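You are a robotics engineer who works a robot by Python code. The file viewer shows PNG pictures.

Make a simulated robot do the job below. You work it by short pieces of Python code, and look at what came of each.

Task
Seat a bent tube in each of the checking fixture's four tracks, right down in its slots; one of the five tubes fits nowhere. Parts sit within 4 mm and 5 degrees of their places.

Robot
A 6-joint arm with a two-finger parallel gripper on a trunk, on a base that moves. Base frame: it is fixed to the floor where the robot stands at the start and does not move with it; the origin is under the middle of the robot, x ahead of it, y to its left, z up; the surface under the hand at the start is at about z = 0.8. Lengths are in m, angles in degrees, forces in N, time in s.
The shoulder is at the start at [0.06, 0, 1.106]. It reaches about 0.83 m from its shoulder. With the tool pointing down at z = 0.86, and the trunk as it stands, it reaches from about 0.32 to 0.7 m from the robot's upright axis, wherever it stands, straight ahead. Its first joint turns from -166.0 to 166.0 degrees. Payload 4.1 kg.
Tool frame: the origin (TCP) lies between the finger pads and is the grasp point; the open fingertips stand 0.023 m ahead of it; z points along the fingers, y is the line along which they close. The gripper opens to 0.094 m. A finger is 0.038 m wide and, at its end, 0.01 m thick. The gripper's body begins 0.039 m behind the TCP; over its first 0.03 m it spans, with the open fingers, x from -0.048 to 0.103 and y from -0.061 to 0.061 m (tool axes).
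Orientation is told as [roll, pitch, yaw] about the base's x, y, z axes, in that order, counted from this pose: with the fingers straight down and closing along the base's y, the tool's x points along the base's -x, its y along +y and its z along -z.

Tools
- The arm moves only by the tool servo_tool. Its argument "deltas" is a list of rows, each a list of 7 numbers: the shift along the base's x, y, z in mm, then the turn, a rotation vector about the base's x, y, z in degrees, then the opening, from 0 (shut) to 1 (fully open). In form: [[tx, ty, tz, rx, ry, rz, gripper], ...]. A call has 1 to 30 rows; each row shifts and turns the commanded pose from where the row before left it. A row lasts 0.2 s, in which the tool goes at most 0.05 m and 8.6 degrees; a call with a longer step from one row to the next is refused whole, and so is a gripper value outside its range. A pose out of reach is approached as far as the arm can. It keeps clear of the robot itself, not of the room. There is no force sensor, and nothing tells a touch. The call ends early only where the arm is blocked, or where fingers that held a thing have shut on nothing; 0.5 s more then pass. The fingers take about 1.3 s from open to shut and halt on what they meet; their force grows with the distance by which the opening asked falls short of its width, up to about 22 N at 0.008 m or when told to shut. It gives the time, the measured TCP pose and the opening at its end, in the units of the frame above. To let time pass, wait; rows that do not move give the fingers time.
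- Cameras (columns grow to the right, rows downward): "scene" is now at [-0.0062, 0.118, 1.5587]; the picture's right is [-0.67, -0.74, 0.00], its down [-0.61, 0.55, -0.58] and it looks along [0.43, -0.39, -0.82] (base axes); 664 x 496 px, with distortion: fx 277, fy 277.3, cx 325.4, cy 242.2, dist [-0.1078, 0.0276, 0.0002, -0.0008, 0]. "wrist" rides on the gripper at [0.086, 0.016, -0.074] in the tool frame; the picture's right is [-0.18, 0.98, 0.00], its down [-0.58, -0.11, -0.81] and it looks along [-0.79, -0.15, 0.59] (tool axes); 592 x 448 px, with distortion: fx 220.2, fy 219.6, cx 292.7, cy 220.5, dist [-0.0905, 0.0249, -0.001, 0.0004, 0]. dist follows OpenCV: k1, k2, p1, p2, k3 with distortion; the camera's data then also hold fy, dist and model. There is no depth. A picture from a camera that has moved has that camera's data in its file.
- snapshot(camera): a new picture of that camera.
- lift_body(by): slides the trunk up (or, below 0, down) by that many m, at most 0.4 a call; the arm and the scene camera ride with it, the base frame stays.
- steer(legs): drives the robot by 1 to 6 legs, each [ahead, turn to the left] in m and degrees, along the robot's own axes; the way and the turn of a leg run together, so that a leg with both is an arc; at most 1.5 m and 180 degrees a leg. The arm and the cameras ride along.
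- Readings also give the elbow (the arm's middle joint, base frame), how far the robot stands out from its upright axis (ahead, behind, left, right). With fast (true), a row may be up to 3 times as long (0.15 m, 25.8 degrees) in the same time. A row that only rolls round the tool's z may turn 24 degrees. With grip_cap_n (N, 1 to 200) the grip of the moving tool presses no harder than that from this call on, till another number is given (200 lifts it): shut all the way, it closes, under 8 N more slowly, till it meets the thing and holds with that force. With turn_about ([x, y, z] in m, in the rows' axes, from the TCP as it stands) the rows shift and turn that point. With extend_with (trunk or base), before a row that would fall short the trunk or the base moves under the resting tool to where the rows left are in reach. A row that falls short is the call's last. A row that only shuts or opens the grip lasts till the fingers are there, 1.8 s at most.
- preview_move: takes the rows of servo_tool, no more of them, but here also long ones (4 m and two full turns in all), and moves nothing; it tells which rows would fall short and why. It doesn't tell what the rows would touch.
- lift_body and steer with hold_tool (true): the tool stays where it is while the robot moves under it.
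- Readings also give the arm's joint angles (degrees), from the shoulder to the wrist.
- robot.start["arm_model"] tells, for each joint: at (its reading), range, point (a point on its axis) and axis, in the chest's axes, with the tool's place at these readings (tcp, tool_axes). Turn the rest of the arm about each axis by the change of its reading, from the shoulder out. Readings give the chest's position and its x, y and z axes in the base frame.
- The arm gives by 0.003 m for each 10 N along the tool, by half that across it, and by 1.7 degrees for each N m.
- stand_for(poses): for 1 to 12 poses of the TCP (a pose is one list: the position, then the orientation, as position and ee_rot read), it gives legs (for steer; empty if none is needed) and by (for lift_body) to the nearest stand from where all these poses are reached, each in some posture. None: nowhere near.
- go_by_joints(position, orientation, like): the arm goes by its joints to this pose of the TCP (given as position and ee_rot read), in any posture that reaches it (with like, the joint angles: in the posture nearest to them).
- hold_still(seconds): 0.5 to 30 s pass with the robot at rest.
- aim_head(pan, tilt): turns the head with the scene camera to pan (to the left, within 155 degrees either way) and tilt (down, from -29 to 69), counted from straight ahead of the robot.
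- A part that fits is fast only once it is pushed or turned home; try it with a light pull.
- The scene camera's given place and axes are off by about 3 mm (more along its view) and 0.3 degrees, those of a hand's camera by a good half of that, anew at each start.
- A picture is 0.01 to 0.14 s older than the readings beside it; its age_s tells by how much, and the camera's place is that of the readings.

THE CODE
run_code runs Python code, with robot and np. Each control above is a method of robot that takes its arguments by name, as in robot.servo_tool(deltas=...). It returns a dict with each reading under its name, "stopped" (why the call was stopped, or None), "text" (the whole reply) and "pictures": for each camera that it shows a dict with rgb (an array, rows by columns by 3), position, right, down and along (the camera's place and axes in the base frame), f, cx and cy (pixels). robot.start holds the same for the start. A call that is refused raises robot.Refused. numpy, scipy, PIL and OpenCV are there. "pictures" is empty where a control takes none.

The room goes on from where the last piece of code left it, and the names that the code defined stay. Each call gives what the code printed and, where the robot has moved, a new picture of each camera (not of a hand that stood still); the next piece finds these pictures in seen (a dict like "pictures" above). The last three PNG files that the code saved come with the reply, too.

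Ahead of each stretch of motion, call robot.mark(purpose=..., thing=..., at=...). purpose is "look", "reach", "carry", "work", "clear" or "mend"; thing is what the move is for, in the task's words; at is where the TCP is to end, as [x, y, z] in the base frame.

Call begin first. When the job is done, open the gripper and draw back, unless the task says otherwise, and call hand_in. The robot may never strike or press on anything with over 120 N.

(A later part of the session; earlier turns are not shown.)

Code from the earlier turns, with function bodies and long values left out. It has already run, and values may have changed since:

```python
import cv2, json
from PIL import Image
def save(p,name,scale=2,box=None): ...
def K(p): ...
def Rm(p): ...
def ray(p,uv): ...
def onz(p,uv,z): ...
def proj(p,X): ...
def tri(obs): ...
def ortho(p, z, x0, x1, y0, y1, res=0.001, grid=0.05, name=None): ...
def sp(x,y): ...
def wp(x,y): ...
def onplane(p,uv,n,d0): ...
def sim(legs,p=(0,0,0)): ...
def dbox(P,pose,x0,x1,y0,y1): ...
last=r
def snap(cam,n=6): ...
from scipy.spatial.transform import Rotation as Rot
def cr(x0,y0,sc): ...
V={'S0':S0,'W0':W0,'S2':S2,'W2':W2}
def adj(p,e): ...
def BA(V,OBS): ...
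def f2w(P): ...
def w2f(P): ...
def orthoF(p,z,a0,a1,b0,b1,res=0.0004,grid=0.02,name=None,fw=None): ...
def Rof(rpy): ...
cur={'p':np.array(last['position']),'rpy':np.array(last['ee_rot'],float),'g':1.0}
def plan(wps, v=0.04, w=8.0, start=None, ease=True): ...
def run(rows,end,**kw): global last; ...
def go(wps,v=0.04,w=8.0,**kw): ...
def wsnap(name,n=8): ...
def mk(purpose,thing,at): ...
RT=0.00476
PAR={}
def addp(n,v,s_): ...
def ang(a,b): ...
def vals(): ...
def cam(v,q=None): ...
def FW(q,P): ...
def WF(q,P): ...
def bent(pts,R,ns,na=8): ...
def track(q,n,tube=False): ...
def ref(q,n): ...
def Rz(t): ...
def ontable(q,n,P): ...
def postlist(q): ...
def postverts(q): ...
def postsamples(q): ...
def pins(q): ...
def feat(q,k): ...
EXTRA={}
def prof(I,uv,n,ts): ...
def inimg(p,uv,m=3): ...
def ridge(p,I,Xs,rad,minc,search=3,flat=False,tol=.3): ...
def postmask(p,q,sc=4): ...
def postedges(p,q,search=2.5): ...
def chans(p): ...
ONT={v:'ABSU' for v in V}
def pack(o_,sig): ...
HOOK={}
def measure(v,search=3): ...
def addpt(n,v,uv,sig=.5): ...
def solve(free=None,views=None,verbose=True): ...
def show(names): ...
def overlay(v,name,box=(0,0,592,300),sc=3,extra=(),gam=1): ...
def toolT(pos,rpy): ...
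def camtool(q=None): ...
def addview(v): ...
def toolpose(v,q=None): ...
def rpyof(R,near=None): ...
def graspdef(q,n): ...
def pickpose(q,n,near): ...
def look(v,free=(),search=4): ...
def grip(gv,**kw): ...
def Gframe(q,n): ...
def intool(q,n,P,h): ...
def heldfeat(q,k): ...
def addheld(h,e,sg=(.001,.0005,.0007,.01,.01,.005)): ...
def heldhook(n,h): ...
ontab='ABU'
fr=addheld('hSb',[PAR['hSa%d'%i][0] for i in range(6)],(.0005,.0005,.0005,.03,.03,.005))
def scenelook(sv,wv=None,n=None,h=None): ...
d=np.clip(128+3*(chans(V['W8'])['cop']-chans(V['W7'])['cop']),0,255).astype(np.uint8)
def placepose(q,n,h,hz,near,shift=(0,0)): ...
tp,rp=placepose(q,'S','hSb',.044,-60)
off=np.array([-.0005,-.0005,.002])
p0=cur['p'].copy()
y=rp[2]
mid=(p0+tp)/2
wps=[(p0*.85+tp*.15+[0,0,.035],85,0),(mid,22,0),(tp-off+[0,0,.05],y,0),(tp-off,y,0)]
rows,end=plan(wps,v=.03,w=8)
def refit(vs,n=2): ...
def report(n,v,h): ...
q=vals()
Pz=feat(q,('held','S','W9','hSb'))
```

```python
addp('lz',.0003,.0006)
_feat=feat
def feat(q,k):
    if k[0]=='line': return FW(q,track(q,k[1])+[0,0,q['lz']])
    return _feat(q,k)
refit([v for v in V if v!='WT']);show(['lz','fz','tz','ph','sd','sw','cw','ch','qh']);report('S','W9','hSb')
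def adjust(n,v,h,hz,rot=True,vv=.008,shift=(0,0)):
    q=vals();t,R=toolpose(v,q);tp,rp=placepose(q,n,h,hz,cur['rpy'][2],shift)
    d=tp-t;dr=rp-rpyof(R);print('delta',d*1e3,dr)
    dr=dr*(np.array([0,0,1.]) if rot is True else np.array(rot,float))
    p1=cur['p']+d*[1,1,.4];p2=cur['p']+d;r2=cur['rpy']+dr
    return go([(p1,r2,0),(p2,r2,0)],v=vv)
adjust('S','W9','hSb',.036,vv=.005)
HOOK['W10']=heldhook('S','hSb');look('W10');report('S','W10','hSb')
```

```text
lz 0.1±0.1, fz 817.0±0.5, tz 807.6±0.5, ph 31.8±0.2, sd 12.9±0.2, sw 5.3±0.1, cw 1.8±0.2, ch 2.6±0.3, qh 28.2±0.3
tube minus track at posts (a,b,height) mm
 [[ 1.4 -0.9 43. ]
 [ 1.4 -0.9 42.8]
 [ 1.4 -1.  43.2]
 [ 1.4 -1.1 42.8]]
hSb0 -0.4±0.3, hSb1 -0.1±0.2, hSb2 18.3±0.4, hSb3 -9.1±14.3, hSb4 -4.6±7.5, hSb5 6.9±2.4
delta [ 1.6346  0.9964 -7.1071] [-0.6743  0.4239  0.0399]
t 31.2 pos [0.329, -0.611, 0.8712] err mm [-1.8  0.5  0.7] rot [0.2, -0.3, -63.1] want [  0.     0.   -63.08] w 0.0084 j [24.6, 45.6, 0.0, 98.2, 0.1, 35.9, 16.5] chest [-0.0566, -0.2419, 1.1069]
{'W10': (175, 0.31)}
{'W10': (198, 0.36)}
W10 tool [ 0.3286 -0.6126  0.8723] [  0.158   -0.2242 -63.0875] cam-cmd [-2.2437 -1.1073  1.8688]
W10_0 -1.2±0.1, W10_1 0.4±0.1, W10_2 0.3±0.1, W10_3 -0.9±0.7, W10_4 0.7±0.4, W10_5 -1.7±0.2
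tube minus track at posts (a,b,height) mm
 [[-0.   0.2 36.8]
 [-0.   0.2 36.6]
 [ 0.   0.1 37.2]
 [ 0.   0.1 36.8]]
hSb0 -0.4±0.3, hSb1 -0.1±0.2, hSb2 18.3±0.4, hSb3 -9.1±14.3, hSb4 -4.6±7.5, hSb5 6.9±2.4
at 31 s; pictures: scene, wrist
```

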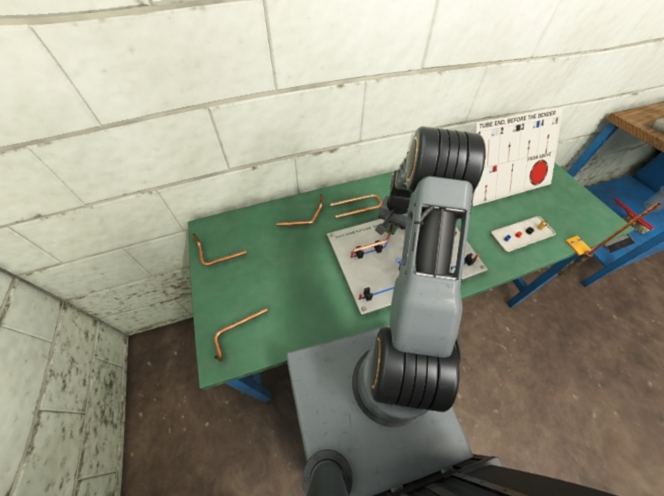

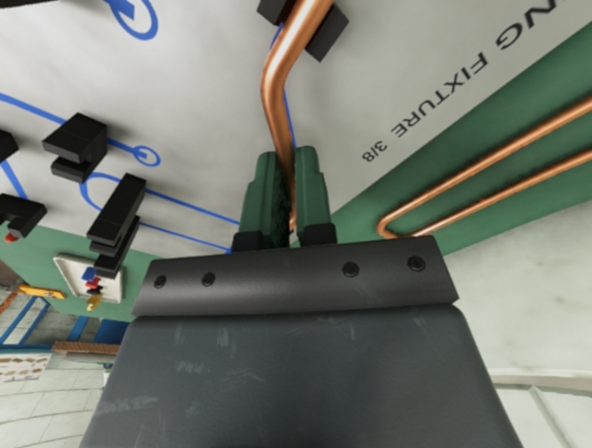

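```python
go([(cur['p']+[0,0,-.0138],cur['rpy'],0)],v=.004)
def relook(v,n,hold,hnew):
    HOOK[v]=heldhook(n,hnew)
    fr=addheld(hnew,[PAR['%s%d'%(hold,i)][0] for i in range(6)],(.0005,.0004,.001,.01,.01,.004));look(v,fr);report(n,v,hnew)
relook('W11','S','hSb','hSc')
overlay('W11','a.png',extra=[(feat(vals(),('held','S','W11','hSb')),(0,255,255))])
scenelook('S11');save(V['S11'],'b.png',10,(335,210,425,280))
```

```text
t 32.6 pos [0.3304, -0.6113, 0.8596] err mm [-0.4  0.2  2.9] rot [0.2, -0.2, -63.1] want [  0.     0.   -63.08] w 0.0084 j [24.6, 47.4, 0.0, 97.6, 0.3, 34.9, 16.4] chest [-0.0568, -0.2417, 1.107]
{'W11': (170, 0.33)}
{'W11': (173, 0.34)}
W11 tool [ 0.3286 -0.6124  0.8599] [  0.1777  -0.0499 -63.1823] cam-cmd [-2.2529 -0.9251  3.2413]
W11_0 -0.5±0.1, W11_1 0.5±0.1, W11_2 -0.3±0.1, W11_3 0.1±0.6, W11_4 0.4±0.4, W11_5 -1.6±0.3, hSc0 -0.2±0.4, hSc1 -0.2±0.1, hSc2 18.0±0.6, hSc3 -8.6±10.0, hSc4 -15.2±8.7, hSc5 10.1±2.9
tube minus track at posts (a,b,height) mm
 [[-0.5  0.6 23.8]
 [-0.5  0.2 24. ]
 [-0.2 -0.4 25.6]
 [-0.2 -1.2 26. ]]
hSc0 -0.2±0.4, hSc1 -0.2±0.1, hSc2 18.0±0.6, hSc3 -8.6±10.0, hSc4 -15.2±8.7, hSc5 10.1±2.9
at 33 s; pictures: scene, wrist, a.png, b.png
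```

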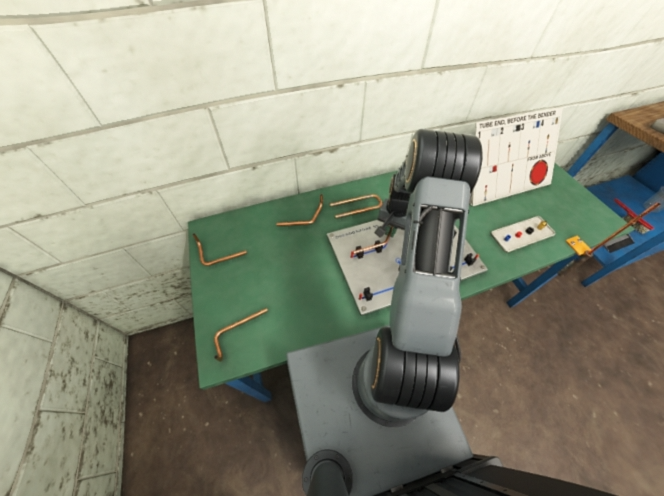

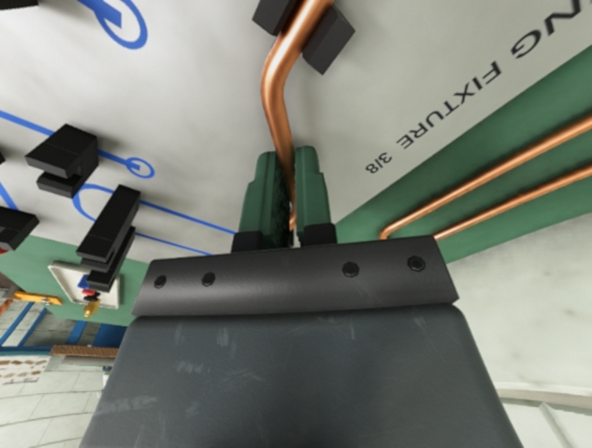

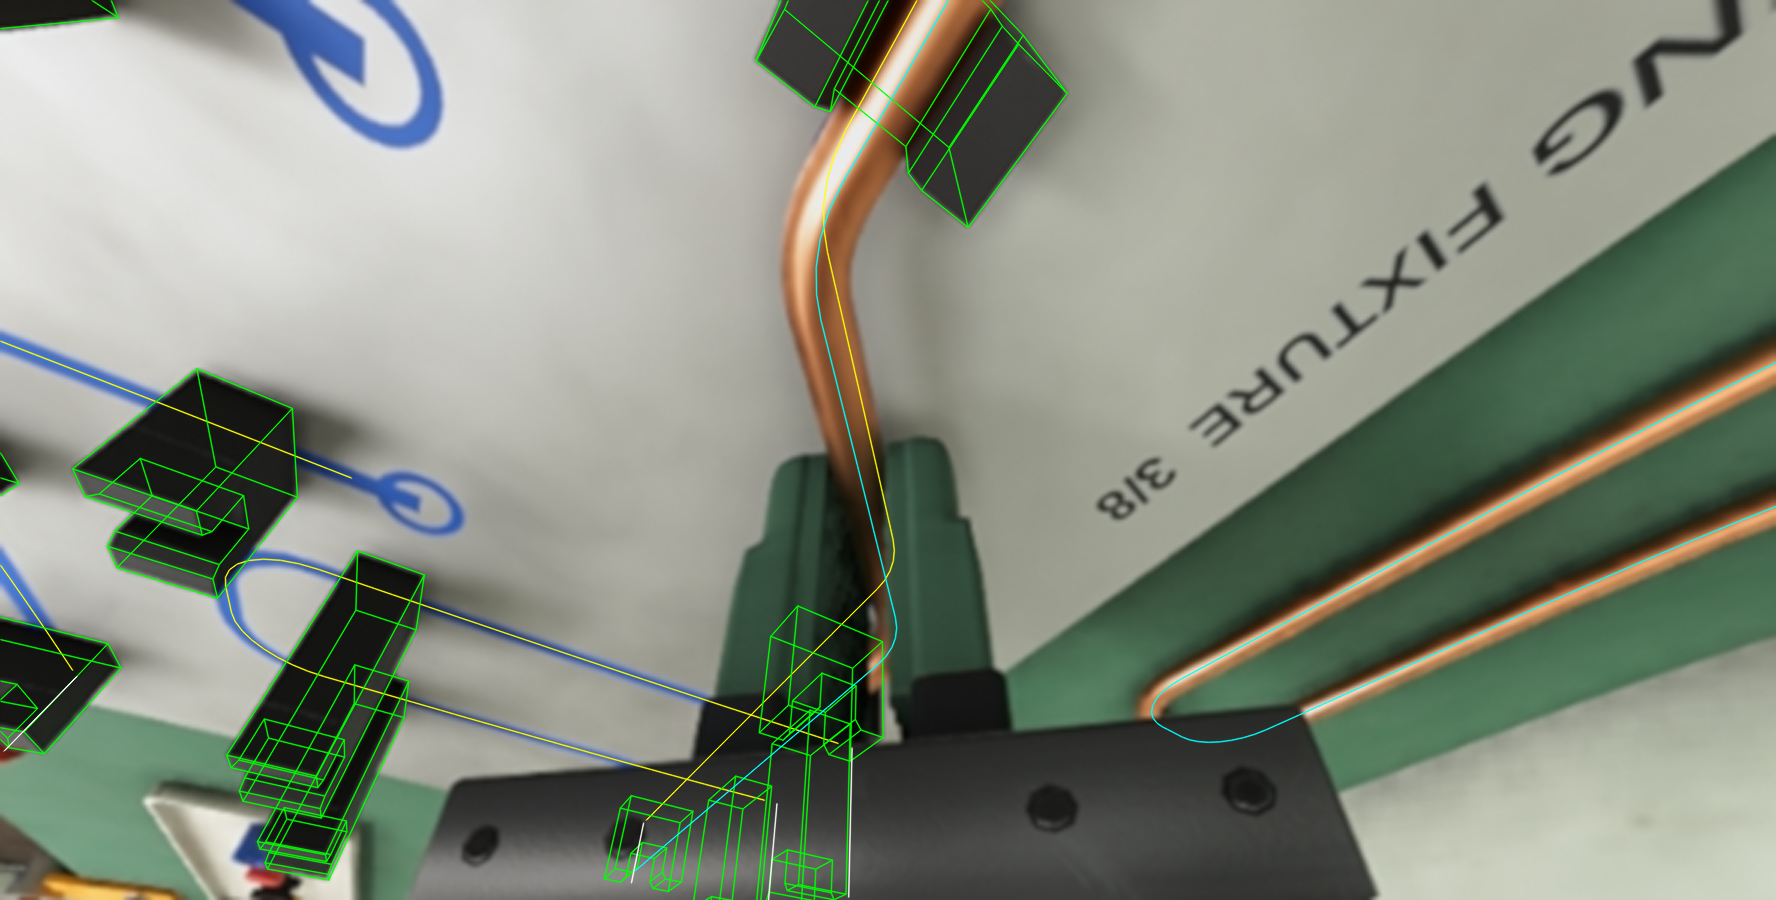

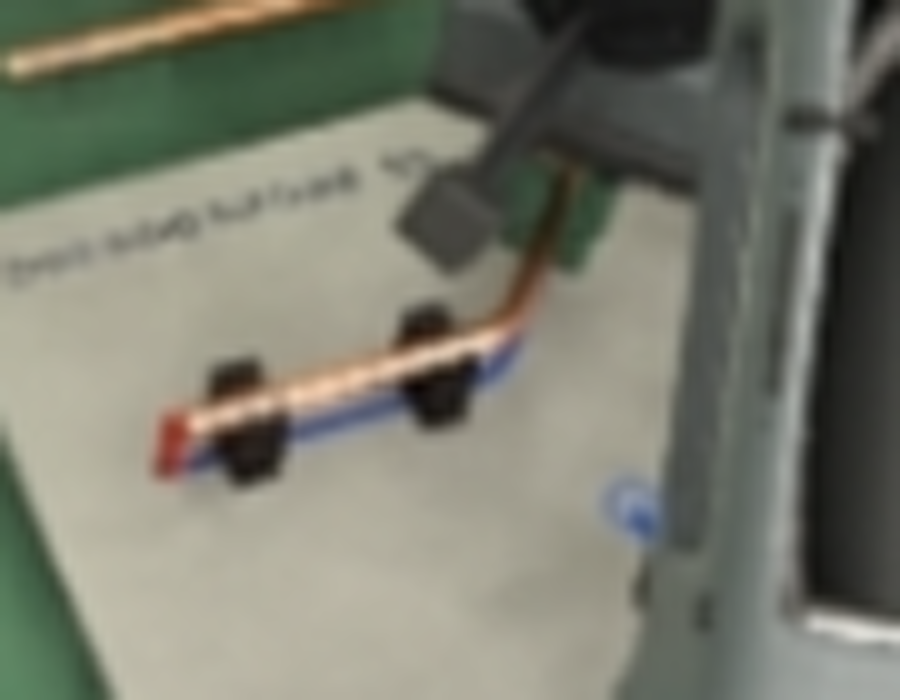

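```python
mk('work','S-shaped bent tube',cur['p']+[0,0,-.002])
go([(cur['p']+[0,0,-.002],cur['rpy'],0)],v=.002)
HOOK['W12']=heldhook('S','hSb');look('W12');report('S','W12','hSb')
im=np.hstack([cv2.resize(V[v]['rgb'][0:250,230:370],None,fx=4,fy=4,interpolation=cv2.INTER_CUBIC) for v in('W10','W11','W12')]);Image.fromarray((255*(im/255.)**.7).astype(np.uint8)).save('a.png')
```

```text
t 33.1 pos [0.3304, -0.6113, 0.8595] err mm [-0.4  0.2  4.8] rot [0.1, 0.0, -63.1] want [  0.     0.   -63.08] w 0.0084 j [24.6, 47.5, 0.0, 97.4, 0.2, 35.0, 16.5] chest [-0.0569, -0.2415, 1.107]
{'W12': (172, 0.39)}
{'W12': (175, 0.41)}
W12 tool [ 0.3286 -0.6124  0.8598] [  0.0924   0.0024 -63.1865] cam-cmd [-2.2132 -0.9361  5.1751]
W12_0 -0.5±0.1, W12_1 0.5±0.1, W12_2 -0.2±0.1, W12_3 0.3±0.6, W12_4 0.4±0.4, W12_5 -1.5±0.3
tube minus track at posts (a,b,height) mm
 [[-0.3  0.3 24.7]
 [-0.3  0.2 24.4]
 [-0.2 -0.1 24.5]
 [-0.2 -0.4 23.8]]
hSb0 -0.4±0.3, hSb1 -0.1±0.2, hSb2 18.3±0.4, hSb3 -9.1±14.3, hSb4 -4.6±7.5, hSb5 6.9±2.4
at 33 s; pictures: scene, wrist, a.png
```

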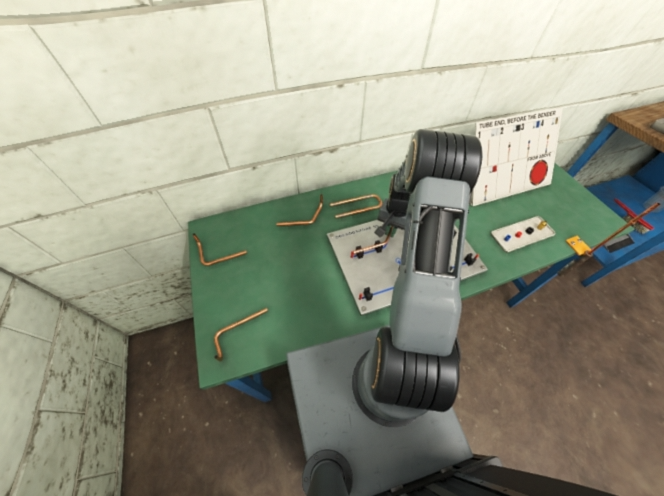

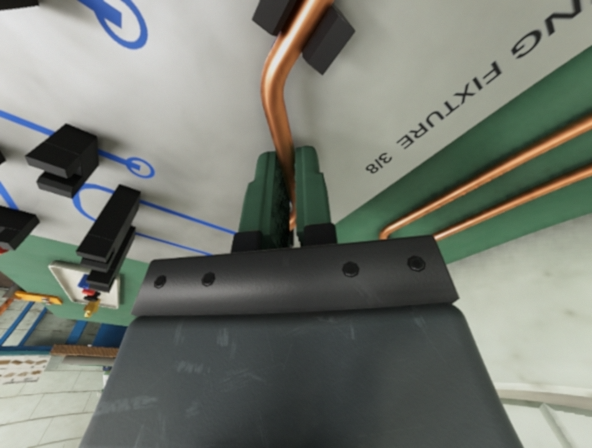

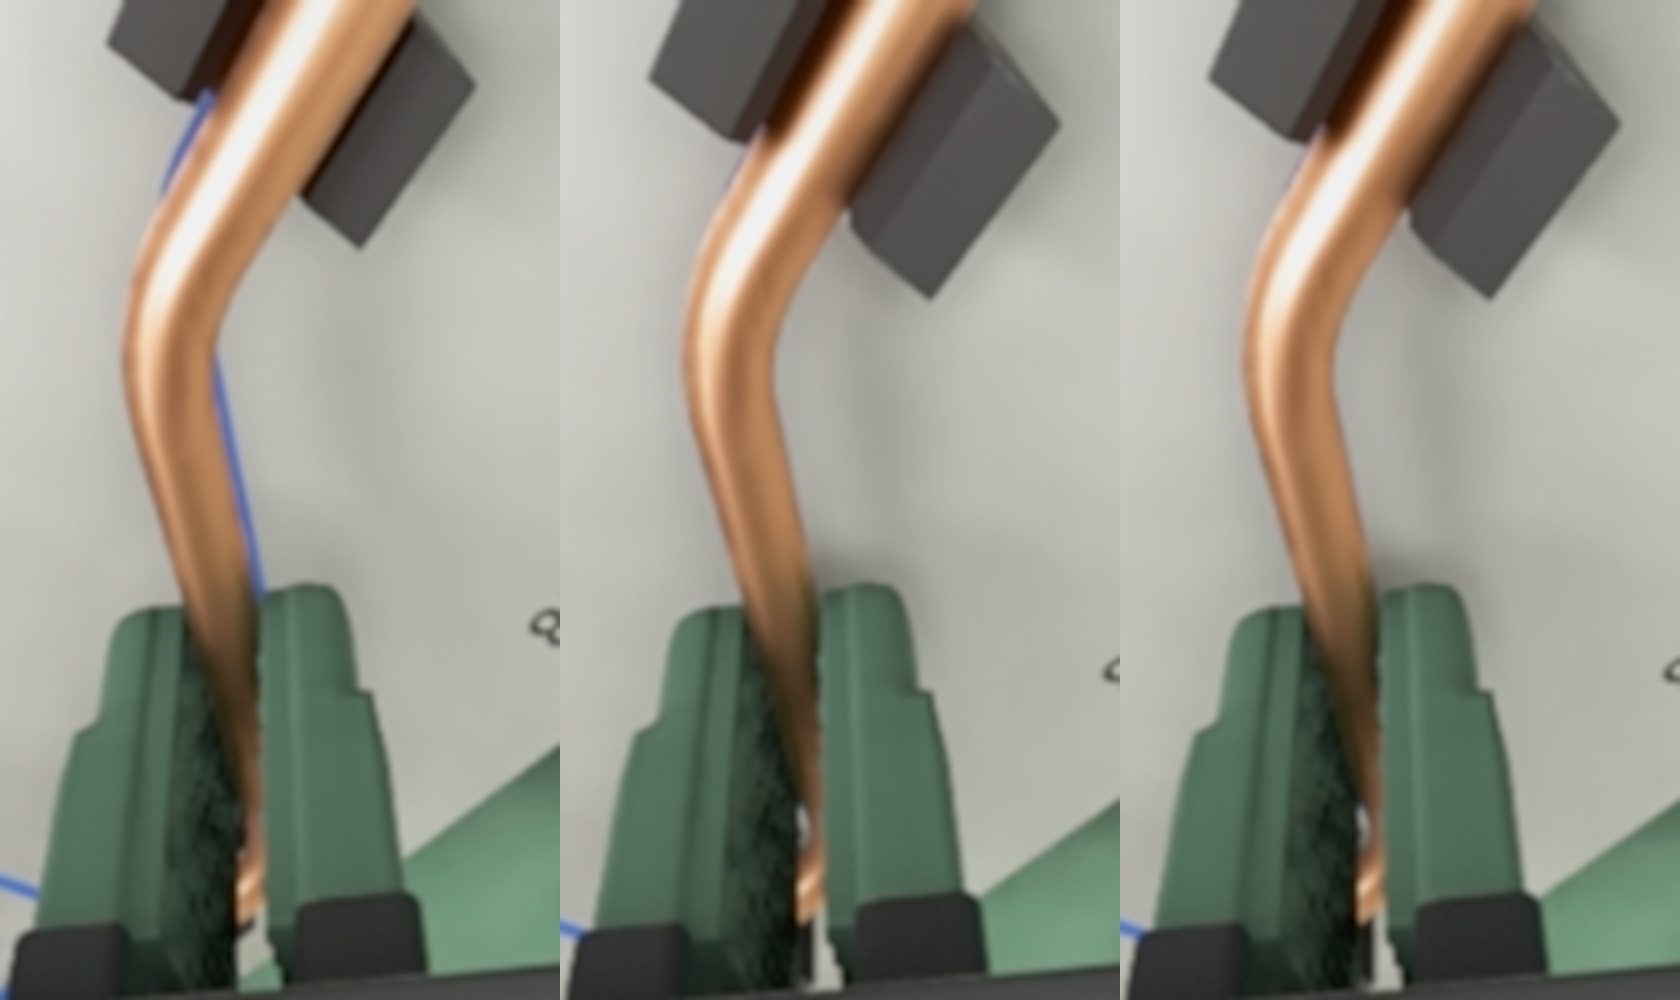

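```python
GD={'A':(.070,-1),'B':(.070,-1),'U':(.077,1)}
def graspdef(q,n):
    if n=='S':
        d=np.array([q['Sa1']-q['Sa0'],q['Sb1']-q['Sb0'],0]);d/=np.linalg.norm(d);return ref(q,'S')+d*.053,d
    L,sg=GD[n]
    if n=='A': return ref(q,'A')+[-L,0,0],np.array([sg,0,0.])
    if n=='B': return ref(q,'B')+[L,0,0],np.array([-sg,0,0.])
    if n=='U': return np.array([q['Ua0'],q['Ub']+L,0]),np.array([0,sg,0.])
q=vals();ims=[]
for i in range(6):q['hx%d'%i]=[0,0,.0185,0,0,0][i]
keep=dict(GD)
for sg in(1,-1):
    im=V['W8']['rgb'][:330].copy()
    for n,col in zip('ABU',[(255,0,0),(255,255,0),(0,255,255)]):
        GD[n]=(GD[n][0],sg)
        uv=proj(camtool(),intool(q,n,track(q,n,True),'hx'))
        for u in uv:
            if abs(u).max()<1000:cv2.circle(im,(int(u[0]),int(u[1])),2,col,-1)
        print(n,sg,pickpose(q,n,0),placepose(q,n,'hx',.024,0))
    ims.append(im)
GD.update(keep);Image.fromarray(np.hstack(ims)).save('a.png')
```

```text
A 1 (array([ 0.3682, -0.0646,  0.8076]), np.float64(81.39887603005918)) (array([ 0.1871, -0.4748,  0.8595]), array([   0.    ,    0.    , -108.2916]))
B 1 (array([ 0.5888, -0.1263,  0.8076]), np.float64(74.29366526929367)) (array([ 0.1168, -0.6886,  0.8595]), array([ 0.    ,  0.    , 71.7084]))
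U 1 (array([ 0.474 , -0.6248,  0.8076]), np.float64(69.78440194893653)) (array([ 0.2465, -0.7   ,  0.8595]), array([  0.    ,   0.    , -18.2916]))
A -1 (array([ 0.3682, -0.0646,  0.8076]), np.float64(-98.60112396994082)) (array([ 0.1871, -0.4748,  0.8595]), array([ 0.    ,  0.    , 71.7084]))
B -1 (array([ 0.5888, -0.1263,  0.8076]), np.float64(-105.70633473070635)) (array([ 0.1168, -0.6886,  0.8595]), array([   0.    ,    0.    , -108.2916]))
U -1 (array([ 0.474 , -0.6248,  0.8076]), np.float64(-110.21559805106347)) (array([ 0.2465, -0.7   ,  0.8595]), array([  0.    ,   0.    , 161.7084]))
at 33 s; pictures: a.png
```

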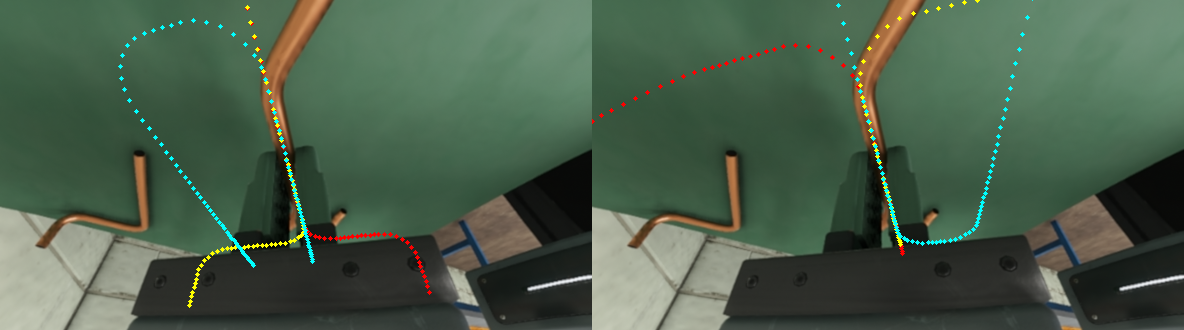

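```python
def release(name,unload=.003,gv=.3):
    mk('clear',name,cur['p']+[0,0,.06])
    p=cur['p']+[0,0,unload]
    run([[0,0,unload*1e3,0,0,0,gv],[0,0,0,0,0,0,gv],[0,0,0,0,0,0,gv]],np.r_[p,cur['rpy'],gv])
release('S-shaped bent tube')
assert last['width']>0.02
q=vals();g,y=pickpose(q,'B',-100);off=np.array([-.001,0,.002]);p0=cur['p'].copy();y0=cur['rpy'][2]
hov=g+[0,0,.065]-off
mk('reach','L-shaped bent tube for the right front track',g+[0,0,.019])
a=p0*.8+hov*.2;a[2]=.945;b=p0*.15+hov*.85;b[2]=.925
go([(p0+[0,0,.04],y0,.3),(a,y0-10,.34),(b,y+4,.34),(hov,y,.34)],v=.04)
# seated tubes
def seatfeat(q,k):
    n=k[1];P=track(q,n,True);g=graspdef(q,n)[0];e=np.array([q['z%s%d'%(n,i)] for i in range(6)])
    return FW(q,(P-g)@Rot.from_rotvec(e[3:]).as_matrix().T+g+e[:3])
EXTRA['seat']=seatfeat
addheld('zS',[0,0,.024,0,0,0],(.001,.0005,.005,.03,.03,.003))
look('W13');scenelook('S13');refit(['W13','S13'])
overlay('W13','a.png');q=vals()
overlay('S13','b.png',(340,190,460,275),11,extra=[(feat(q,('seat','S')),(0,255,255))]);save(V['S13'],'c.png',11,(340,190,460,275))
```

```text
t 33.9 pos [0.33, -0.6103, 0.8582] err mm [-0.8  1.2  0.5] rot [0.1, 0.0, -63.1] want [  0.     0.   -63.08] w 0.0288 j [24.6, 47.6, 0.0, 97.5, 0.2, 35.0, 16.5] chest [-0.0566, -0.2418, 1.1068]
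t 38.0 pos [0.5883, -0.1249, 0.8706] err mm [-1.5  1.4  0. ] rot [-0.5, -0.2, -105.7] want [   0.      0.   -105.71] w 0.0313 j [-35.3, 66.6, 0.0, 55.6, 0.0, 58.2, 119.1] chest [-0.0567, -0.2418, 1.1069]
{'W13': (65, 0.37)}
{'W13': (68, 0.45)}
W13 tool [ 0.5884 -0.1256  0.8734] [  -0.2952   -0.2135 -105.5642] cam-cmd [-1.4177  0.6814  2.8066]
W13_0 2.3±0.2, W13_1 1.8±0.3, W13_2 1.2±0.3, W13_3 0.8±1.2, W13_4 0.7±1.1, W13_5 -1.7±1.1
at 38 s; pictures: scene, wrist, a.png, b.png, c.png
```

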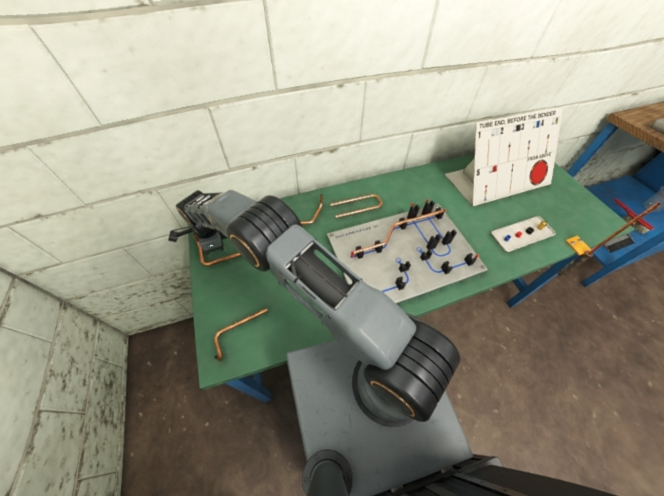

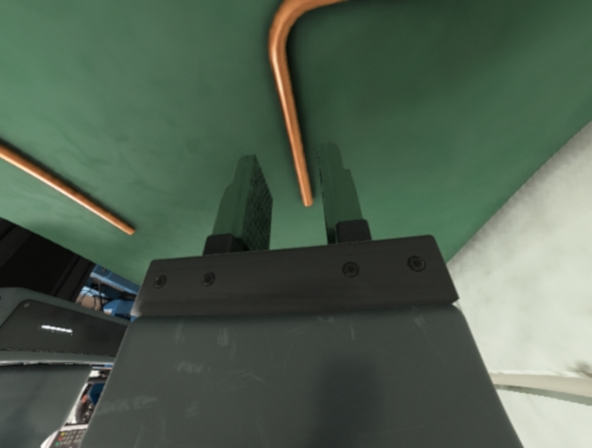

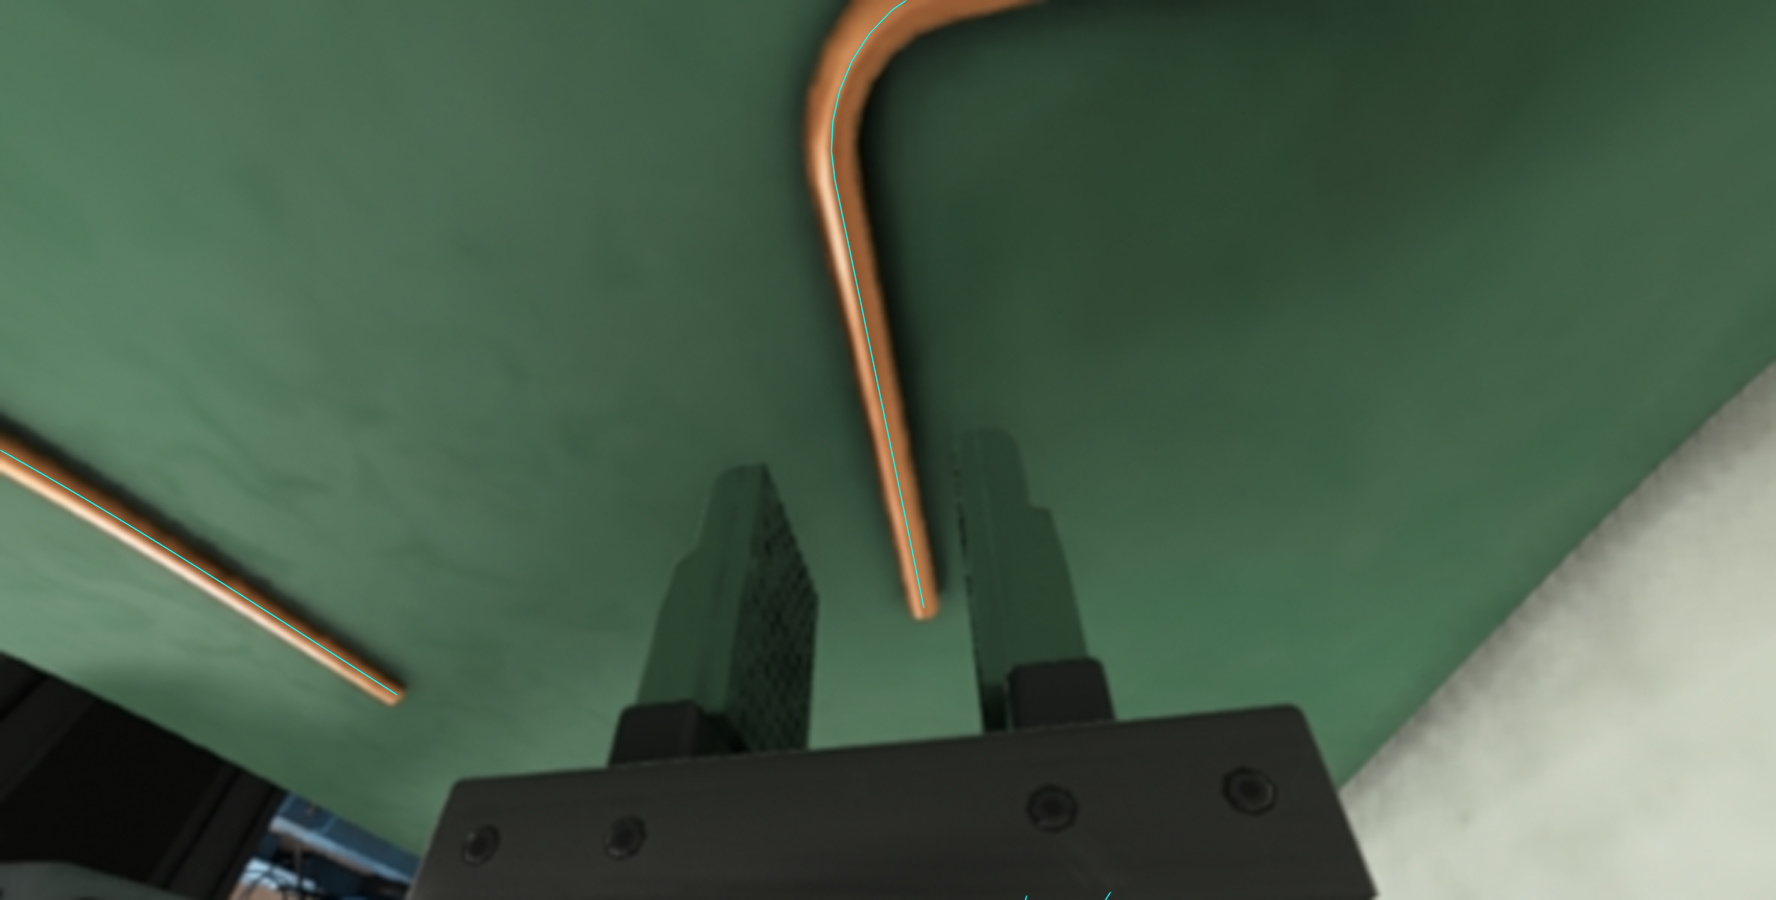

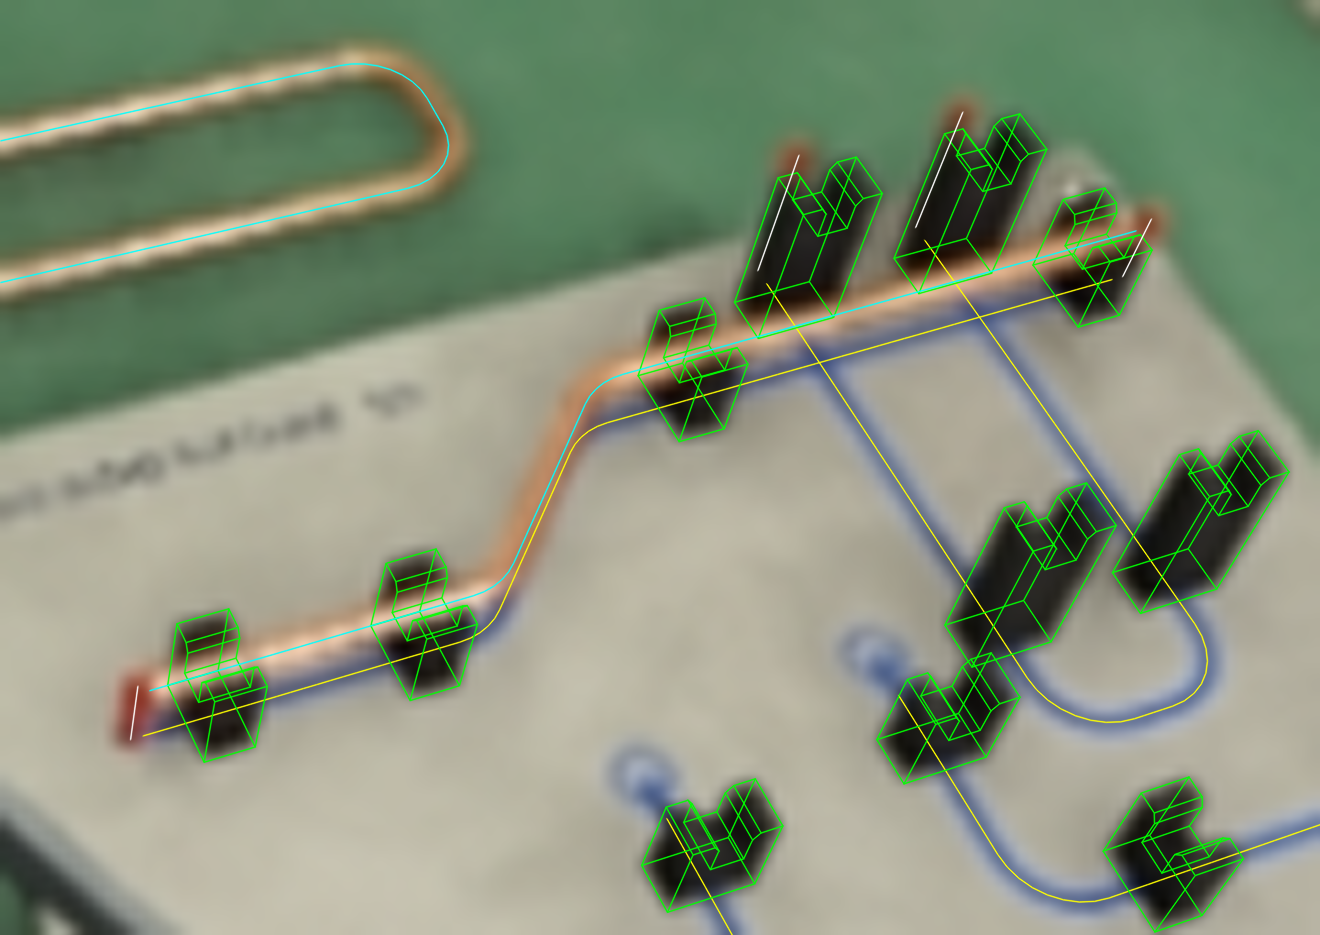

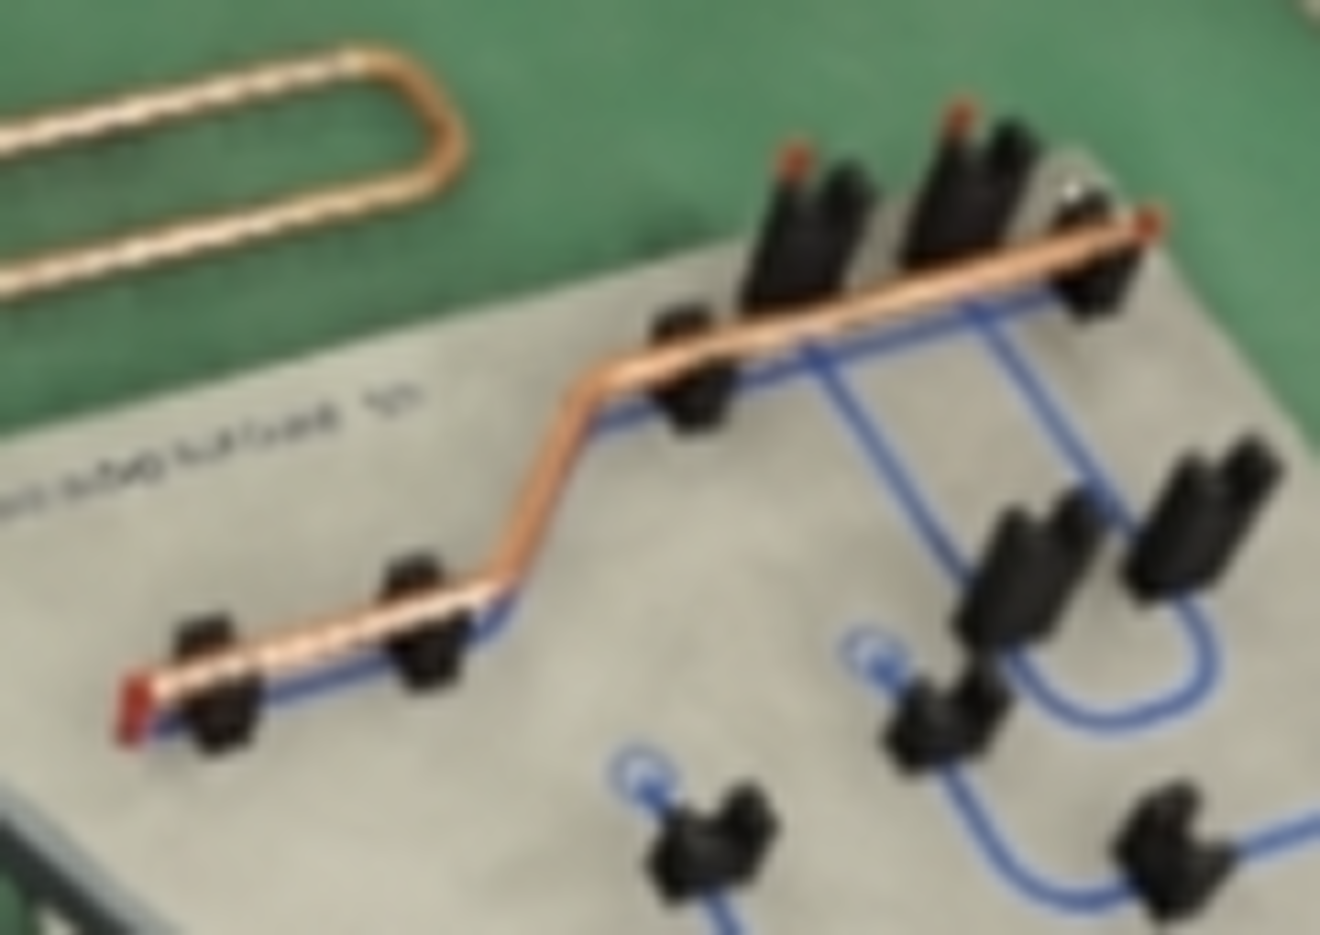

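```python
GD['B']=(.069,-1)
def descend(n,v):
    q=vals();g,y=pickpose(q,n,cur['rpy'][2]);t,R=toolpose(v);d=g+[0,0,.0192]-t;dr=np.array([0,0,y])-rpyof(R);print(d*1e3,dr)
    r2=cur['rpy']+dr*[.7,.7,1]
    return go([(cur['p']+d*[1,1,.5],r2,.32),(cur['p']+d,r2,.32)],v=.02)
show(['W13_%d'%i for i in range(6)])
descend('B','W13')
t,R=look('W14');print('grip point in tool',(pickpose(vals(),'B',-100)[0]-t)@R*1e3)
overlay('W14','a.png')
```

```text
W13_0 1.5±0.4, W13_1 0.9±0.4, W13_2 0.6±0.4, W13_3 0.4±1.2, W13_4 0.6±1.2, W13_5 -1.2±1.2
[  0.6614   0.2496 -46.8942] [0.3072 0.1856 0.0975]
t 39.4 pos [0.5903, -0.1252, 0.8252] err mm [-0.2  0.9  1.5] rot [0.5, 0.2, -105.7] want [   0.22    0.13 -105.61] w 0.0313 j [-35.3, 72.2, 0.0, 53.3, 0.0, 54.1, 119.0] chest [-0.0566, -0.2417, 1.1069]
{'W14': (61, 0.5)}
{'W14': (60, 0.52)}
W14 tool [ 0.5892 -0.1243  0.8259] [   0.3421    0.2537 -105.5812] cam-cmd [-1.2502  1.7887  2.182 ]
W14_0 0.2±0.1, W14_1 -0.4±0.3, W14_2 -0.3±0.3, W14_3 -1.4±1.2, W14_4 0.1±1.1, W14_5 -0.2±1.1
grip point in tool [ 0.0411 -0.5936 18.9344]
at 39 s; pictures: scene, wrist, a.png
```

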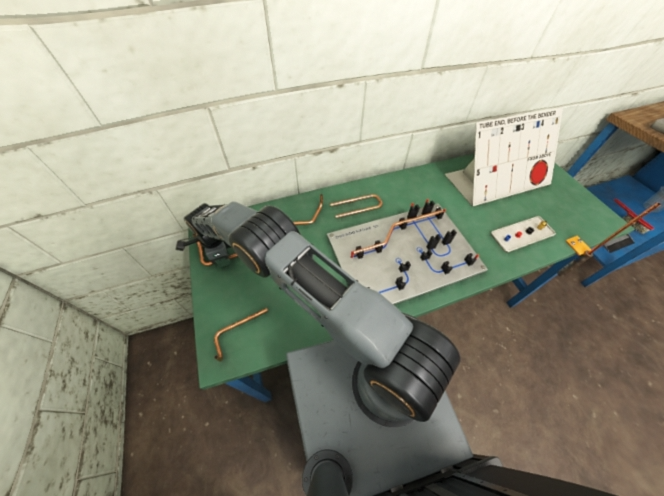

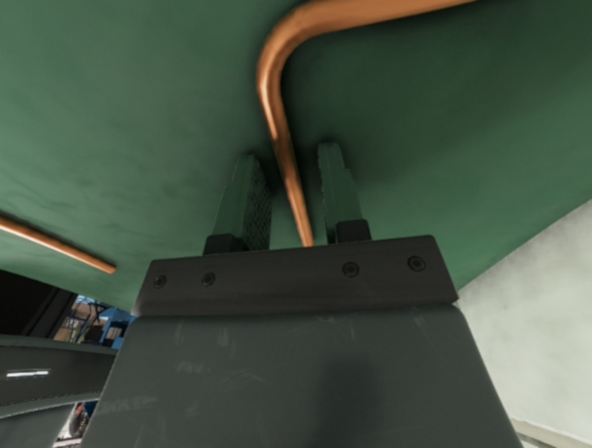

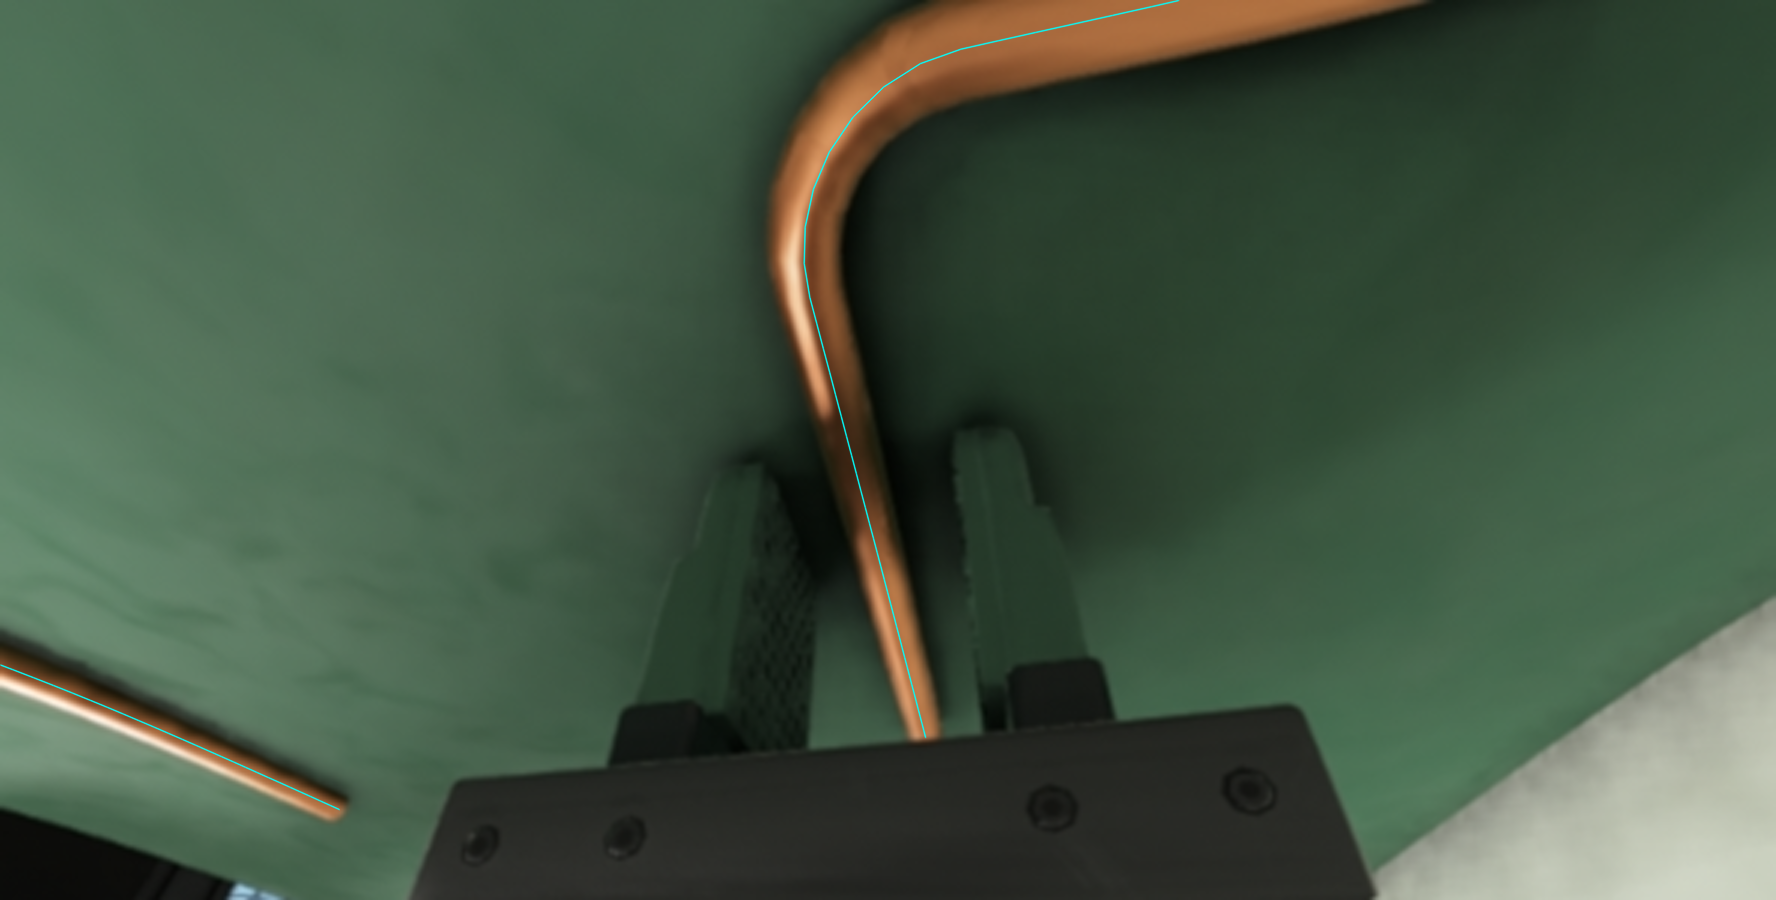

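```python
q=vals()
mk('carry','L-shaped bent tube for the right front track',FW(q,graspdef(q,'B')[0]+[0,0,.043]))
grip(0);assert 0.006<last['width']<0.011
HOOK['W15']=heldhook('B','hBa');ontab='AU'
fr=addheld('hBa',[0,-.0002,.0189,0,0,.003],(.001,.0004,.0005,.006,.006,.005));look('W15',fr)
q=vals();tp,rp=placepose(q,'B','hBa',.048,-108);print(tp,rp)
off=np.array([-.0015,-.0005,.0015]);p0=cur['p'].copy();y=rp[2];r0=cur['rpy'].copy();e=tp-off
a=p0*.85+e*.15;a[2]=.925;b=p0*.12+e*.88;b[2]=.93
go([(p0+[0,0,.035],r0,0),(a,r0[2],0),(b,y,0),(e+[0,0,.02],y,0),(e,y,0)],v=.035)
relook('W16','B','hBa','hBb');scenelook('S16','W16','B','hBb');refit(['W16','S16']);report('B','W16','hBb')
q=vals();Pz=feat(q,('held','B','W16','hBb'))
overlay('W16','a.png',extra=[(Pz,(0,255,255))])
d=np.clip(128+3*(chans(V['W16'])['cop']-chans(V['W15'])['cop']),0,255).astype(np.uint8);save(d,'b.png',4,(220,0,500,250))
```

```text
t 40.3 pos [0.5903, -0.1251, 0.8251] err mm [-0.2  1.   1.4] rot [0.5, 0.2, -105.7] want [   0.22    0.13 -105.61] w 0.0083 j [-35.3, 72.2, 0.0, 53.3, 0.0, 54.1, 119.1] chest [-0.0566, -0.2417, 1.1069]
{'W15': (42, 0.61)}
{'W15': (40, 0.54)}
W15 tool [ 0.589  -0.1246  0.8257] [   0.3367    0.2273 -105.535 ] cam-cmd [-1.4814  1.4646  1.9765]
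W15_0 0.1±0.6, W15_1 -0.3±0.4, W15_2 0.2±0.6, W15_3 -1.2±1.2, W15_4 -0.4±1.3, W15_5 0.2±1.3, hBa0 0.0±0.2, hBa1 -0.2±0.2, hBa2 19.1±0.5, hBa3 -0.6±6.0, hBa4 -1.2±5.9, hBa5 5.0±3.6
[ 0.118  -0.6882  0.8836] [  -0.0345    0.0705 -107.8657]
t 46.1 pos [0.1182, -0.6861, 0.8831] err mm [-1.3  1.6  1. ] rot [-0.1, -0.2, -107.6] want [   0.      0.   -107.87] w 0.0083 j [52.4, 39.4, 0.0, 108.1, -0.4, 32.4, 33.6] chest [-0.0567, -0.2419, 1.1069]
{'W16': (132, 0.64)}
{'W16': (136, 0.81)}
W16 tool [ 0.1178 -0.6881  0.8837] [  -0.1369   -0.1622 -107.5447] cam-cmd [-1.7224 -0.4071  1.6538]
W16_0 0.5±0.1, W16_1 0.2±0.1, W16_2 0.7±0.1, W16_3 -0.7±0.8, W16_4 1.9±0.5, W16_5 -1.2±0.5, hBb0 0.0±0.3, hBb1 -0.4±0.2, hBb2 19.1±0.8, hBb3 -1.1±10.0, hBb4 -4.4±9.5, hBb5 7.2±3.4
tube minus track at posts (a,b,height) mm
 [[ 0.1 -0.2 48.5]
 [ 0.1 -0.5 47.9]
 [-0.1 -0.7 47.5]]
hBb0 0.0±0.3, hBb1 -0.4±0.2, hBb2 19.1±0.8, hBb3 -1.1±10.0, hBb4 -4.4±9.5, hBb5 7.2±3.4
tube minus track at posts (a,b,height) mm
 [[-0.  -0.2 49. ]
 [-0.  -0.5 48.5]
 [-0.2 -0.6 48.1]]
hBb0 0.1±0.3, hBb1 -0.2±0.2, hBb2 18.6±0.8, hBb3 -0.9±9.8, hBb4 -2.3±9.5, hBb5 7.8±3.4
at 46 s; pictures: scene, wrist, a.png, b.png
```

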